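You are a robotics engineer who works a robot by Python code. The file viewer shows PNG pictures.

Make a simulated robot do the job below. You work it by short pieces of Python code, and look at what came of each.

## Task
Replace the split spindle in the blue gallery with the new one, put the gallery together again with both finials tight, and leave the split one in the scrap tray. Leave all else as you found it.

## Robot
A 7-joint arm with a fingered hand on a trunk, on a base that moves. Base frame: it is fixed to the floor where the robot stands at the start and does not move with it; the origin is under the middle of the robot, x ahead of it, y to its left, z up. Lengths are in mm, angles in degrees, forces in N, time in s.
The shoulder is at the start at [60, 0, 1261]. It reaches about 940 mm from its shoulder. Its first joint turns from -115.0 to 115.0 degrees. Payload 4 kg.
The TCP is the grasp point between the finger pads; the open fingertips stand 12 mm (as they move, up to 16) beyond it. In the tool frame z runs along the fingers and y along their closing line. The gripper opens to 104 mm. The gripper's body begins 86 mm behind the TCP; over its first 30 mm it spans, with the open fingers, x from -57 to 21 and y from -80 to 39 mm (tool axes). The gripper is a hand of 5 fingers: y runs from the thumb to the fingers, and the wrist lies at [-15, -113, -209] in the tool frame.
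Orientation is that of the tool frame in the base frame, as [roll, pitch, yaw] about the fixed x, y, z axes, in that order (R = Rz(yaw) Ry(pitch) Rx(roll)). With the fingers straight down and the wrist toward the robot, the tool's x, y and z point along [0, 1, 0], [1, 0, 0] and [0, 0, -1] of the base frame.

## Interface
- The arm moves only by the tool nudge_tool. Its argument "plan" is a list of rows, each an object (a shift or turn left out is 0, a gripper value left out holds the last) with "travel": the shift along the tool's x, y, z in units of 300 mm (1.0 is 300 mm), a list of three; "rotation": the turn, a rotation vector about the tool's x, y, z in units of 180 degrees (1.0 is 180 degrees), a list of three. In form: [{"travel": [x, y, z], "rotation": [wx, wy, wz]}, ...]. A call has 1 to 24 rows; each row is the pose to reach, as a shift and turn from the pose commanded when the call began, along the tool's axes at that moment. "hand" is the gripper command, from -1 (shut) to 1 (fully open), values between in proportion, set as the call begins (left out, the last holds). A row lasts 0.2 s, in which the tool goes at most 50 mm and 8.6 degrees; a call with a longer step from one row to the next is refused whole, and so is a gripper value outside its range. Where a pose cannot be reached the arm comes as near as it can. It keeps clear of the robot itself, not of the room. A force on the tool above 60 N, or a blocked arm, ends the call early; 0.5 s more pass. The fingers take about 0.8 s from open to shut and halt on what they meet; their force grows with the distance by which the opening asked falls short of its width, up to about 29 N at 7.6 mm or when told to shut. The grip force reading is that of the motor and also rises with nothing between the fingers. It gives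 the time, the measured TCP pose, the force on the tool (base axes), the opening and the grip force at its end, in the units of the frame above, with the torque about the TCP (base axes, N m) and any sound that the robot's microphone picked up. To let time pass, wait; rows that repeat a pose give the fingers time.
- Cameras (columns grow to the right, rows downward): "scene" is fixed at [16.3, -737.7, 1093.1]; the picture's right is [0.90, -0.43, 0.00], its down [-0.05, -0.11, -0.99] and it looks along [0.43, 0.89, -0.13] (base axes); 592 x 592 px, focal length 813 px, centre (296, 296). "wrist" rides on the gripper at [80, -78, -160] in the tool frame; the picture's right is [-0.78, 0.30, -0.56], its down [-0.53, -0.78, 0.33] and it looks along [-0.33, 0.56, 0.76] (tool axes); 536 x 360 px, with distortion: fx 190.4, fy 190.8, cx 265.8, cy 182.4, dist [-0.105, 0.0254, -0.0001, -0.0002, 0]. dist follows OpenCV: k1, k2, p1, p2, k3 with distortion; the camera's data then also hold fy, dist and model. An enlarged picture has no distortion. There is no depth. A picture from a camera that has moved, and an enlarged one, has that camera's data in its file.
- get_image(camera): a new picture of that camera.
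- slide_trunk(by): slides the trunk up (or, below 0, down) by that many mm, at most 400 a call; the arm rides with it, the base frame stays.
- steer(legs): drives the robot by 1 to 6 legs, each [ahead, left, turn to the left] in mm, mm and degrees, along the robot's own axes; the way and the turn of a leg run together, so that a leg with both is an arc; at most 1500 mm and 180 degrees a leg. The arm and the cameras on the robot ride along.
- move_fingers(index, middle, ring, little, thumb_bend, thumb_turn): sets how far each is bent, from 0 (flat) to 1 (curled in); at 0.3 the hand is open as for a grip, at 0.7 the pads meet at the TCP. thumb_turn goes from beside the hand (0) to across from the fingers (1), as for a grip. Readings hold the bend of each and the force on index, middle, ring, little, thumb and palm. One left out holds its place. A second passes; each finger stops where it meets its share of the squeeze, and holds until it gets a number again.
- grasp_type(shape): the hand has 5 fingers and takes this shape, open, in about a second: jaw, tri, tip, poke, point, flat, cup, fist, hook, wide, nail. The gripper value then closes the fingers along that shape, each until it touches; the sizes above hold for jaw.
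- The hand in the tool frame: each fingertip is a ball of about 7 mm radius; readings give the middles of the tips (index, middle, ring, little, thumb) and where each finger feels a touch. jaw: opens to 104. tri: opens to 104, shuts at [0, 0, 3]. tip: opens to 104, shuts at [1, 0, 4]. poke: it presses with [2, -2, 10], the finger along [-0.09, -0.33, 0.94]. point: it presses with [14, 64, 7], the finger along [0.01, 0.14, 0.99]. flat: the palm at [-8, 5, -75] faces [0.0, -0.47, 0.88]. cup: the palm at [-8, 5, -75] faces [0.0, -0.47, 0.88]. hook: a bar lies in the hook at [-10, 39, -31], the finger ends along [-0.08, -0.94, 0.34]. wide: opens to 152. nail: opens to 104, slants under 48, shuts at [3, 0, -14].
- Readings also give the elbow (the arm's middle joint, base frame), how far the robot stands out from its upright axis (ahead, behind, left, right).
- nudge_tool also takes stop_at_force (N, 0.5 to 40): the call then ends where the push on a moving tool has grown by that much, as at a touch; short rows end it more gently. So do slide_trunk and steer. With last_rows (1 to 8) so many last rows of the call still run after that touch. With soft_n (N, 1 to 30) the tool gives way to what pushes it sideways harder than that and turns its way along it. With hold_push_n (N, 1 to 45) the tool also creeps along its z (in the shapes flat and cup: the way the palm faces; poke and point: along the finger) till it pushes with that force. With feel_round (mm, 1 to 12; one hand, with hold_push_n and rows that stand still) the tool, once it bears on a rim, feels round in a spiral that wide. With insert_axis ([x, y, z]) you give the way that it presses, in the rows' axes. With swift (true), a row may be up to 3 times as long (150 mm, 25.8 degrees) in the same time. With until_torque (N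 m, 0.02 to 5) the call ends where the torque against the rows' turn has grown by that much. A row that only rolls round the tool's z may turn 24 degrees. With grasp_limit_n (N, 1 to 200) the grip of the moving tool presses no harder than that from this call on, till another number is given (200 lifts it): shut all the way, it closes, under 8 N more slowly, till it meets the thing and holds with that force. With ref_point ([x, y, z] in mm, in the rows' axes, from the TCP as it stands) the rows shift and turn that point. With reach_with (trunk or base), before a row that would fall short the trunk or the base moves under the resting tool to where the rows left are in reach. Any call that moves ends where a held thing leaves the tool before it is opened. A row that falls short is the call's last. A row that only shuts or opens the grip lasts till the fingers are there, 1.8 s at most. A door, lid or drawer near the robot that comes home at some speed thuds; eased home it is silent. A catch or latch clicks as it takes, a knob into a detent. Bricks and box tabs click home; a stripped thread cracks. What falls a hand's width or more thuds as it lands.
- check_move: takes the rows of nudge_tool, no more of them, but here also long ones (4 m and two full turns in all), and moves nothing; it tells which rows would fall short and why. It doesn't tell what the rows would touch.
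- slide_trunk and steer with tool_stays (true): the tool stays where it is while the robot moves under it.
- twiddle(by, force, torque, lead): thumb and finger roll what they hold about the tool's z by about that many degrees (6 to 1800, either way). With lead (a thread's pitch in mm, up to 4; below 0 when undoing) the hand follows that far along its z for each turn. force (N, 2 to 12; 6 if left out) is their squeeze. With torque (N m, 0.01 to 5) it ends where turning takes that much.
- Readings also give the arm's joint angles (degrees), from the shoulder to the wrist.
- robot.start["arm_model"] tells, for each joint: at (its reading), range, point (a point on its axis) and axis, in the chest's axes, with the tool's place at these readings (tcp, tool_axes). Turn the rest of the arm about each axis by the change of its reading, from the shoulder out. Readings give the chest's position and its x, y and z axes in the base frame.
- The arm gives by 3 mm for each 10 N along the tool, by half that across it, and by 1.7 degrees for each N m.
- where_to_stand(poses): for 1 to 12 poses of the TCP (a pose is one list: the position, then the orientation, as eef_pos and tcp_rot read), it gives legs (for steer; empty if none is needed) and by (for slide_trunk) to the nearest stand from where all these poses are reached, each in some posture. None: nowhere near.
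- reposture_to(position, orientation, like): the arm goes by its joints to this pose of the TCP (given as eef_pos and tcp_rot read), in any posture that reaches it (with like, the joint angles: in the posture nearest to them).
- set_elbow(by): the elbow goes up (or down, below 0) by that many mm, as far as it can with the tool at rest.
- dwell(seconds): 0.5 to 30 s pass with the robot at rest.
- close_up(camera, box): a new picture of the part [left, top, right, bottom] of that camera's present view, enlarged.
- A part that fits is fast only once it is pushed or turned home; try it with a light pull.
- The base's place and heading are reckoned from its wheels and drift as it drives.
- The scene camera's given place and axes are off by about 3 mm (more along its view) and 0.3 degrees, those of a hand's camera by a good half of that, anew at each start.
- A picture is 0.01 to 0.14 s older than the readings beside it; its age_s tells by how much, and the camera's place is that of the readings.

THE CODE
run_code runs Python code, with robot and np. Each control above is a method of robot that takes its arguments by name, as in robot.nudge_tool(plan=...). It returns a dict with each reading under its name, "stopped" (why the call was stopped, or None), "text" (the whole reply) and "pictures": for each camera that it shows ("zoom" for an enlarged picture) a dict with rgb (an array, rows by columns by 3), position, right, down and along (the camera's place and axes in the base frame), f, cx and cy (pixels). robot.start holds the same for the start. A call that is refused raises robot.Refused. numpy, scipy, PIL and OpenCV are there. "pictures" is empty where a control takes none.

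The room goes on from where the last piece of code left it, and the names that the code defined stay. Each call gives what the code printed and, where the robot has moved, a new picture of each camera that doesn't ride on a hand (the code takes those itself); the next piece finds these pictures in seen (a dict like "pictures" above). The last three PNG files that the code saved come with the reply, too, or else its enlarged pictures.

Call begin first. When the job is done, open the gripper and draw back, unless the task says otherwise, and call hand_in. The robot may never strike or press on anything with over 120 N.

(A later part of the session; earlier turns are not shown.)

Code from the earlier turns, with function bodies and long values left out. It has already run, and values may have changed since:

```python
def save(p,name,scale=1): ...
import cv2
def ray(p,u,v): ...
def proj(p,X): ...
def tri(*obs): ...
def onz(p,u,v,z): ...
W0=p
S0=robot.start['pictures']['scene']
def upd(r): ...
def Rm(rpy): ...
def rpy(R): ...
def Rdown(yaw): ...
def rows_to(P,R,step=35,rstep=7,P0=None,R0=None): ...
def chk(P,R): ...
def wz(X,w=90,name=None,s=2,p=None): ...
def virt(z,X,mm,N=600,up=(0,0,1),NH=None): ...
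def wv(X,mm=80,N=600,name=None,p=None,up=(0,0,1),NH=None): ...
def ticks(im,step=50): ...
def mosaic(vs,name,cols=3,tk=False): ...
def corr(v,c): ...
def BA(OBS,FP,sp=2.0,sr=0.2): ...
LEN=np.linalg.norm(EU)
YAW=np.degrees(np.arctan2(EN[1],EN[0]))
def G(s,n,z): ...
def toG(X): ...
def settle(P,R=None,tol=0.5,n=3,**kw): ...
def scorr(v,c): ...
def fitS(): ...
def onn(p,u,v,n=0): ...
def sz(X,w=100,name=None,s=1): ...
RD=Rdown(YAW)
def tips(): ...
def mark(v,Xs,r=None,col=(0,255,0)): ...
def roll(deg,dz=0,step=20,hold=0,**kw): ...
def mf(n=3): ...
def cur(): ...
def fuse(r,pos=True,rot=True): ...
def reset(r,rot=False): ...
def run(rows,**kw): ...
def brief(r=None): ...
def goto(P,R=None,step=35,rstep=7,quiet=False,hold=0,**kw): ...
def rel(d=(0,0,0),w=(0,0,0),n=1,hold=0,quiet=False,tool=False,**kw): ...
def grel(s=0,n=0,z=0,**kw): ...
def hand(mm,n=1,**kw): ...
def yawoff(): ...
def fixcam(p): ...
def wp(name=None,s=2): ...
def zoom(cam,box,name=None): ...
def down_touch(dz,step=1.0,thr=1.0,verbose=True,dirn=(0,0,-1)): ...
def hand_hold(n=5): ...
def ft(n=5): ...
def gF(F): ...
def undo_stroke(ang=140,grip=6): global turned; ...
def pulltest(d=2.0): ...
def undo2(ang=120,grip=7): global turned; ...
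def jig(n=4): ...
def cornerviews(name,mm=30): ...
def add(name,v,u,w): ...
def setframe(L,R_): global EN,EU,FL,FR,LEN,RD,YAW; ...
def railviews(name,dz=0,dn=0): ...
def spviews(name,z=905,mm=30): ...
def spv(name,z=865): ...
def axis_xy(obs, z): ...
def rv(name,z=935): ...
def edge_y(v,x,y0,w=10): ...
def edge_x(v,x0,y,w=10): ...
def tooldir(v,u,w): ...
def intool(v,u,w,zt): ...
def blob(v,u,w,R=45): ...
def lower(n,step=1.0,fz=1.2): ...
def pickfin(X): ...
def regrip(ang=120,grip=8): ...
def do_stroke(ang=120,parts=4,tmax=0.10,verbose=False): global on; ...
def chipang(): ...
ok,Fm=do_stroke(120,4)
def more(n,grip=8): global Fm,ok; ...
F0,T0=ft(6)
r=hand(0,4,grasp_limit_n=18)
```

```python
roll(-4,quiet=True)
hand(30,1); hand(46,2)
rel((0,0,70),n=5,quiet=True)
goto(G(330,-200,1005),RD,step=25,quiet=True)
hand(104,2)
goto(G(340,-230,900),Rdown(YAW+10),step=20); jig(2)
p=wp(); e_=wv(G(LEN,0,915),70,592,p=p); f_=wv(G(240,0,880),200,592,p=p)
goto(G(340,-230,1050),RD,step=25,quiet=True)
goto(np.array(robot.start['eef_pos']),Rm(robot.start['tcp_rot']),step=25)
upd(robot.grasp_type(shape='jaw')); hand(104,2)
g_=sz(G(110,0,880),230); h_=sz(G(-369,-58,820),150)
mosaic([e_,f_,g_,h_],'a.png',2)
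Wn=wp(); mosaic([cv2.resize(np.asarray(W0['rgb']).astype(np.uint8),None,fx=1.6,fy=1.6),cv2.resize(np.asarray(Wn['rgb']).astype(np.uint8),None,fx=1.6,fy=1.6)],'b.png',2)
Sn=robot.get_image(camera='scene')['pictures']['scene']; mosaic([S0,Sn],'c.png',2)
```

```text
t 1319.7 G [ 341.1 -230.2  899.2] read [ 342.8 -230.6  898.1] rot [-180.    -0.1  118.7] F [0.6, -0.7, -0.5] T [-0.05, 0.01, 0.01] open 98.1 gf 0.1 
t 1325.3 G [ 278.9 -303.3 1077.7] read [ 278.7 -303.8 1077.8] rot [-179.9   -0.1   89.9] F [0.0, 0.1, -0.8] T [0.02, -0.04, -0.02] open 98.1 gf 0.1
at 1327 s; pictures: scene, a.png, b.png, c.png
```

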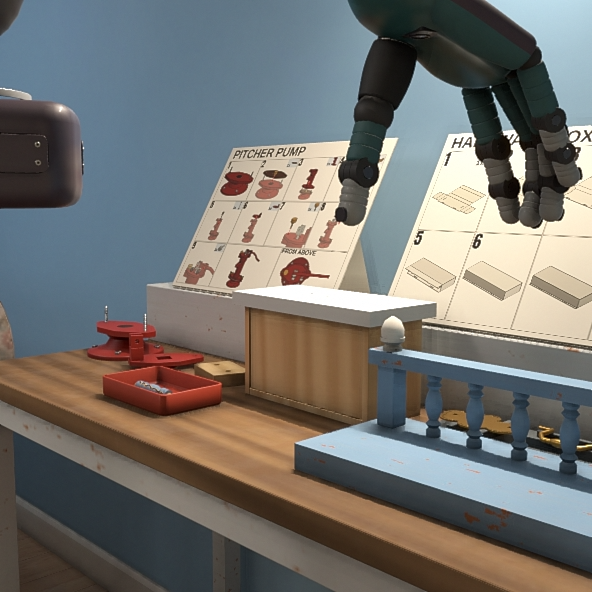

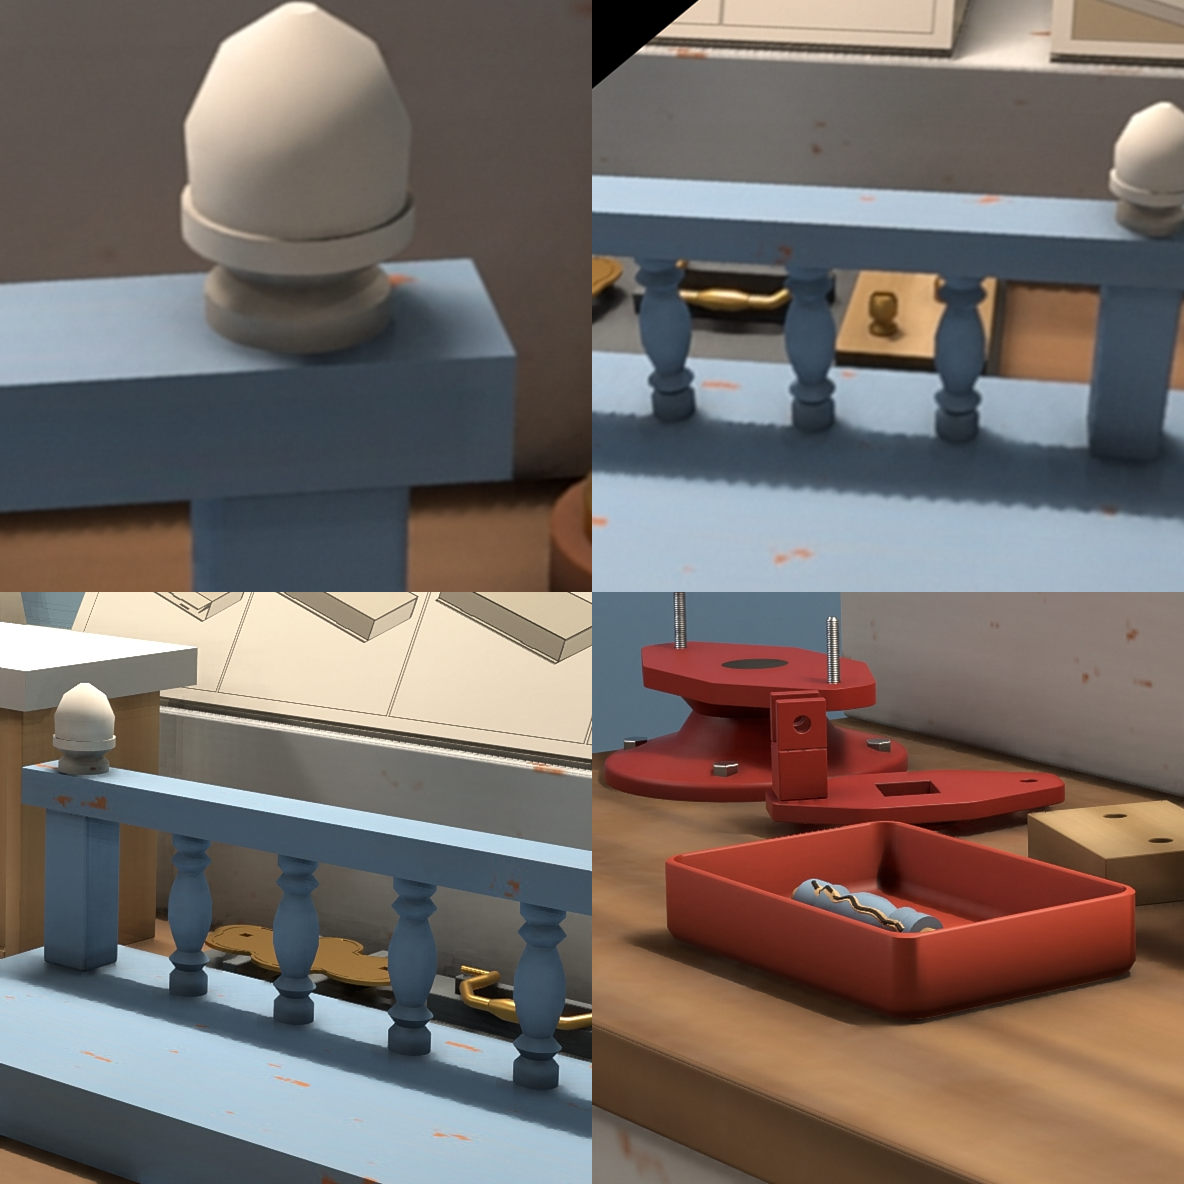

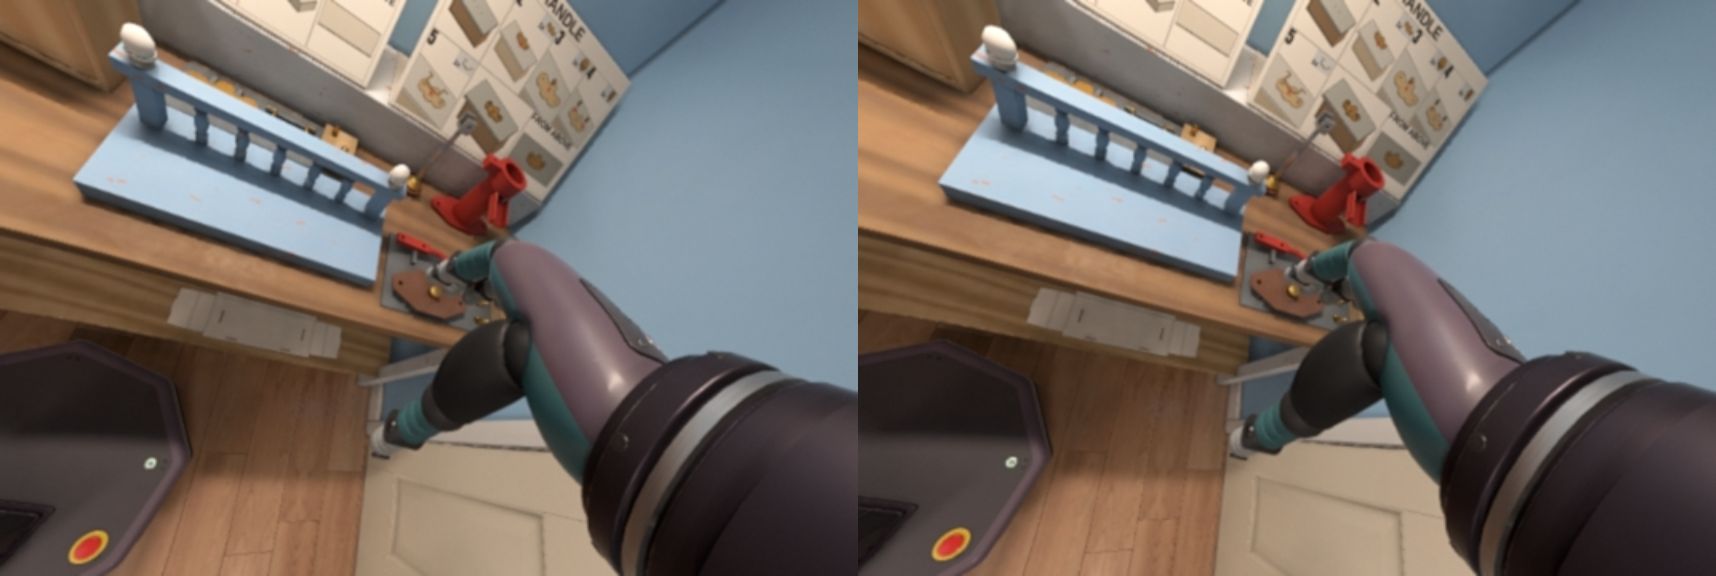

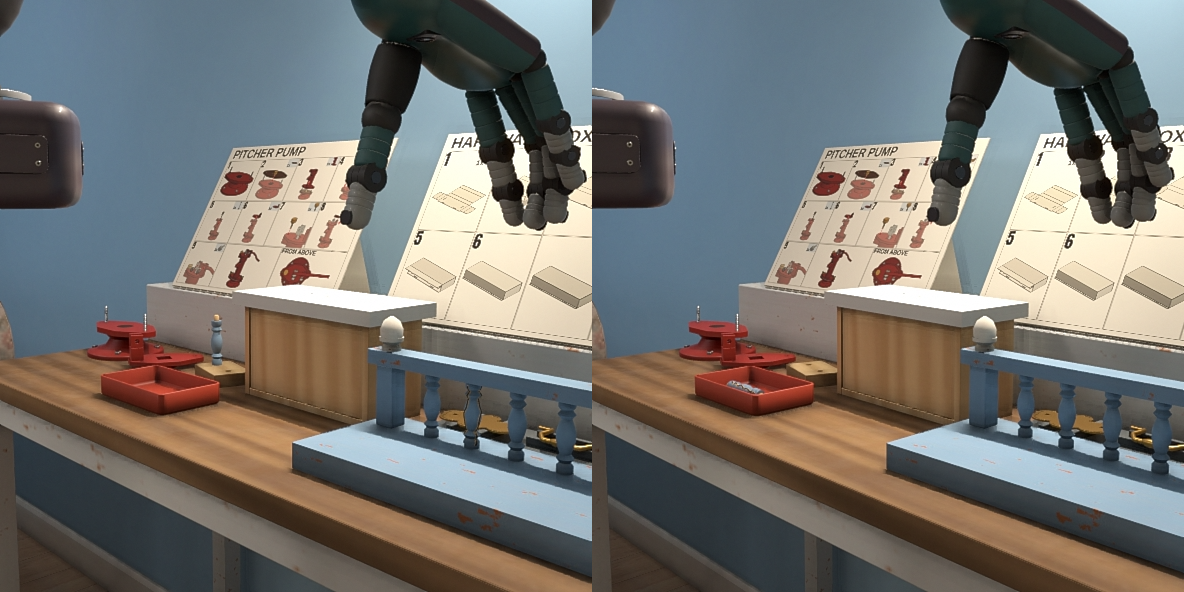

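Request:
hand_in()

```text
Handed in.
```

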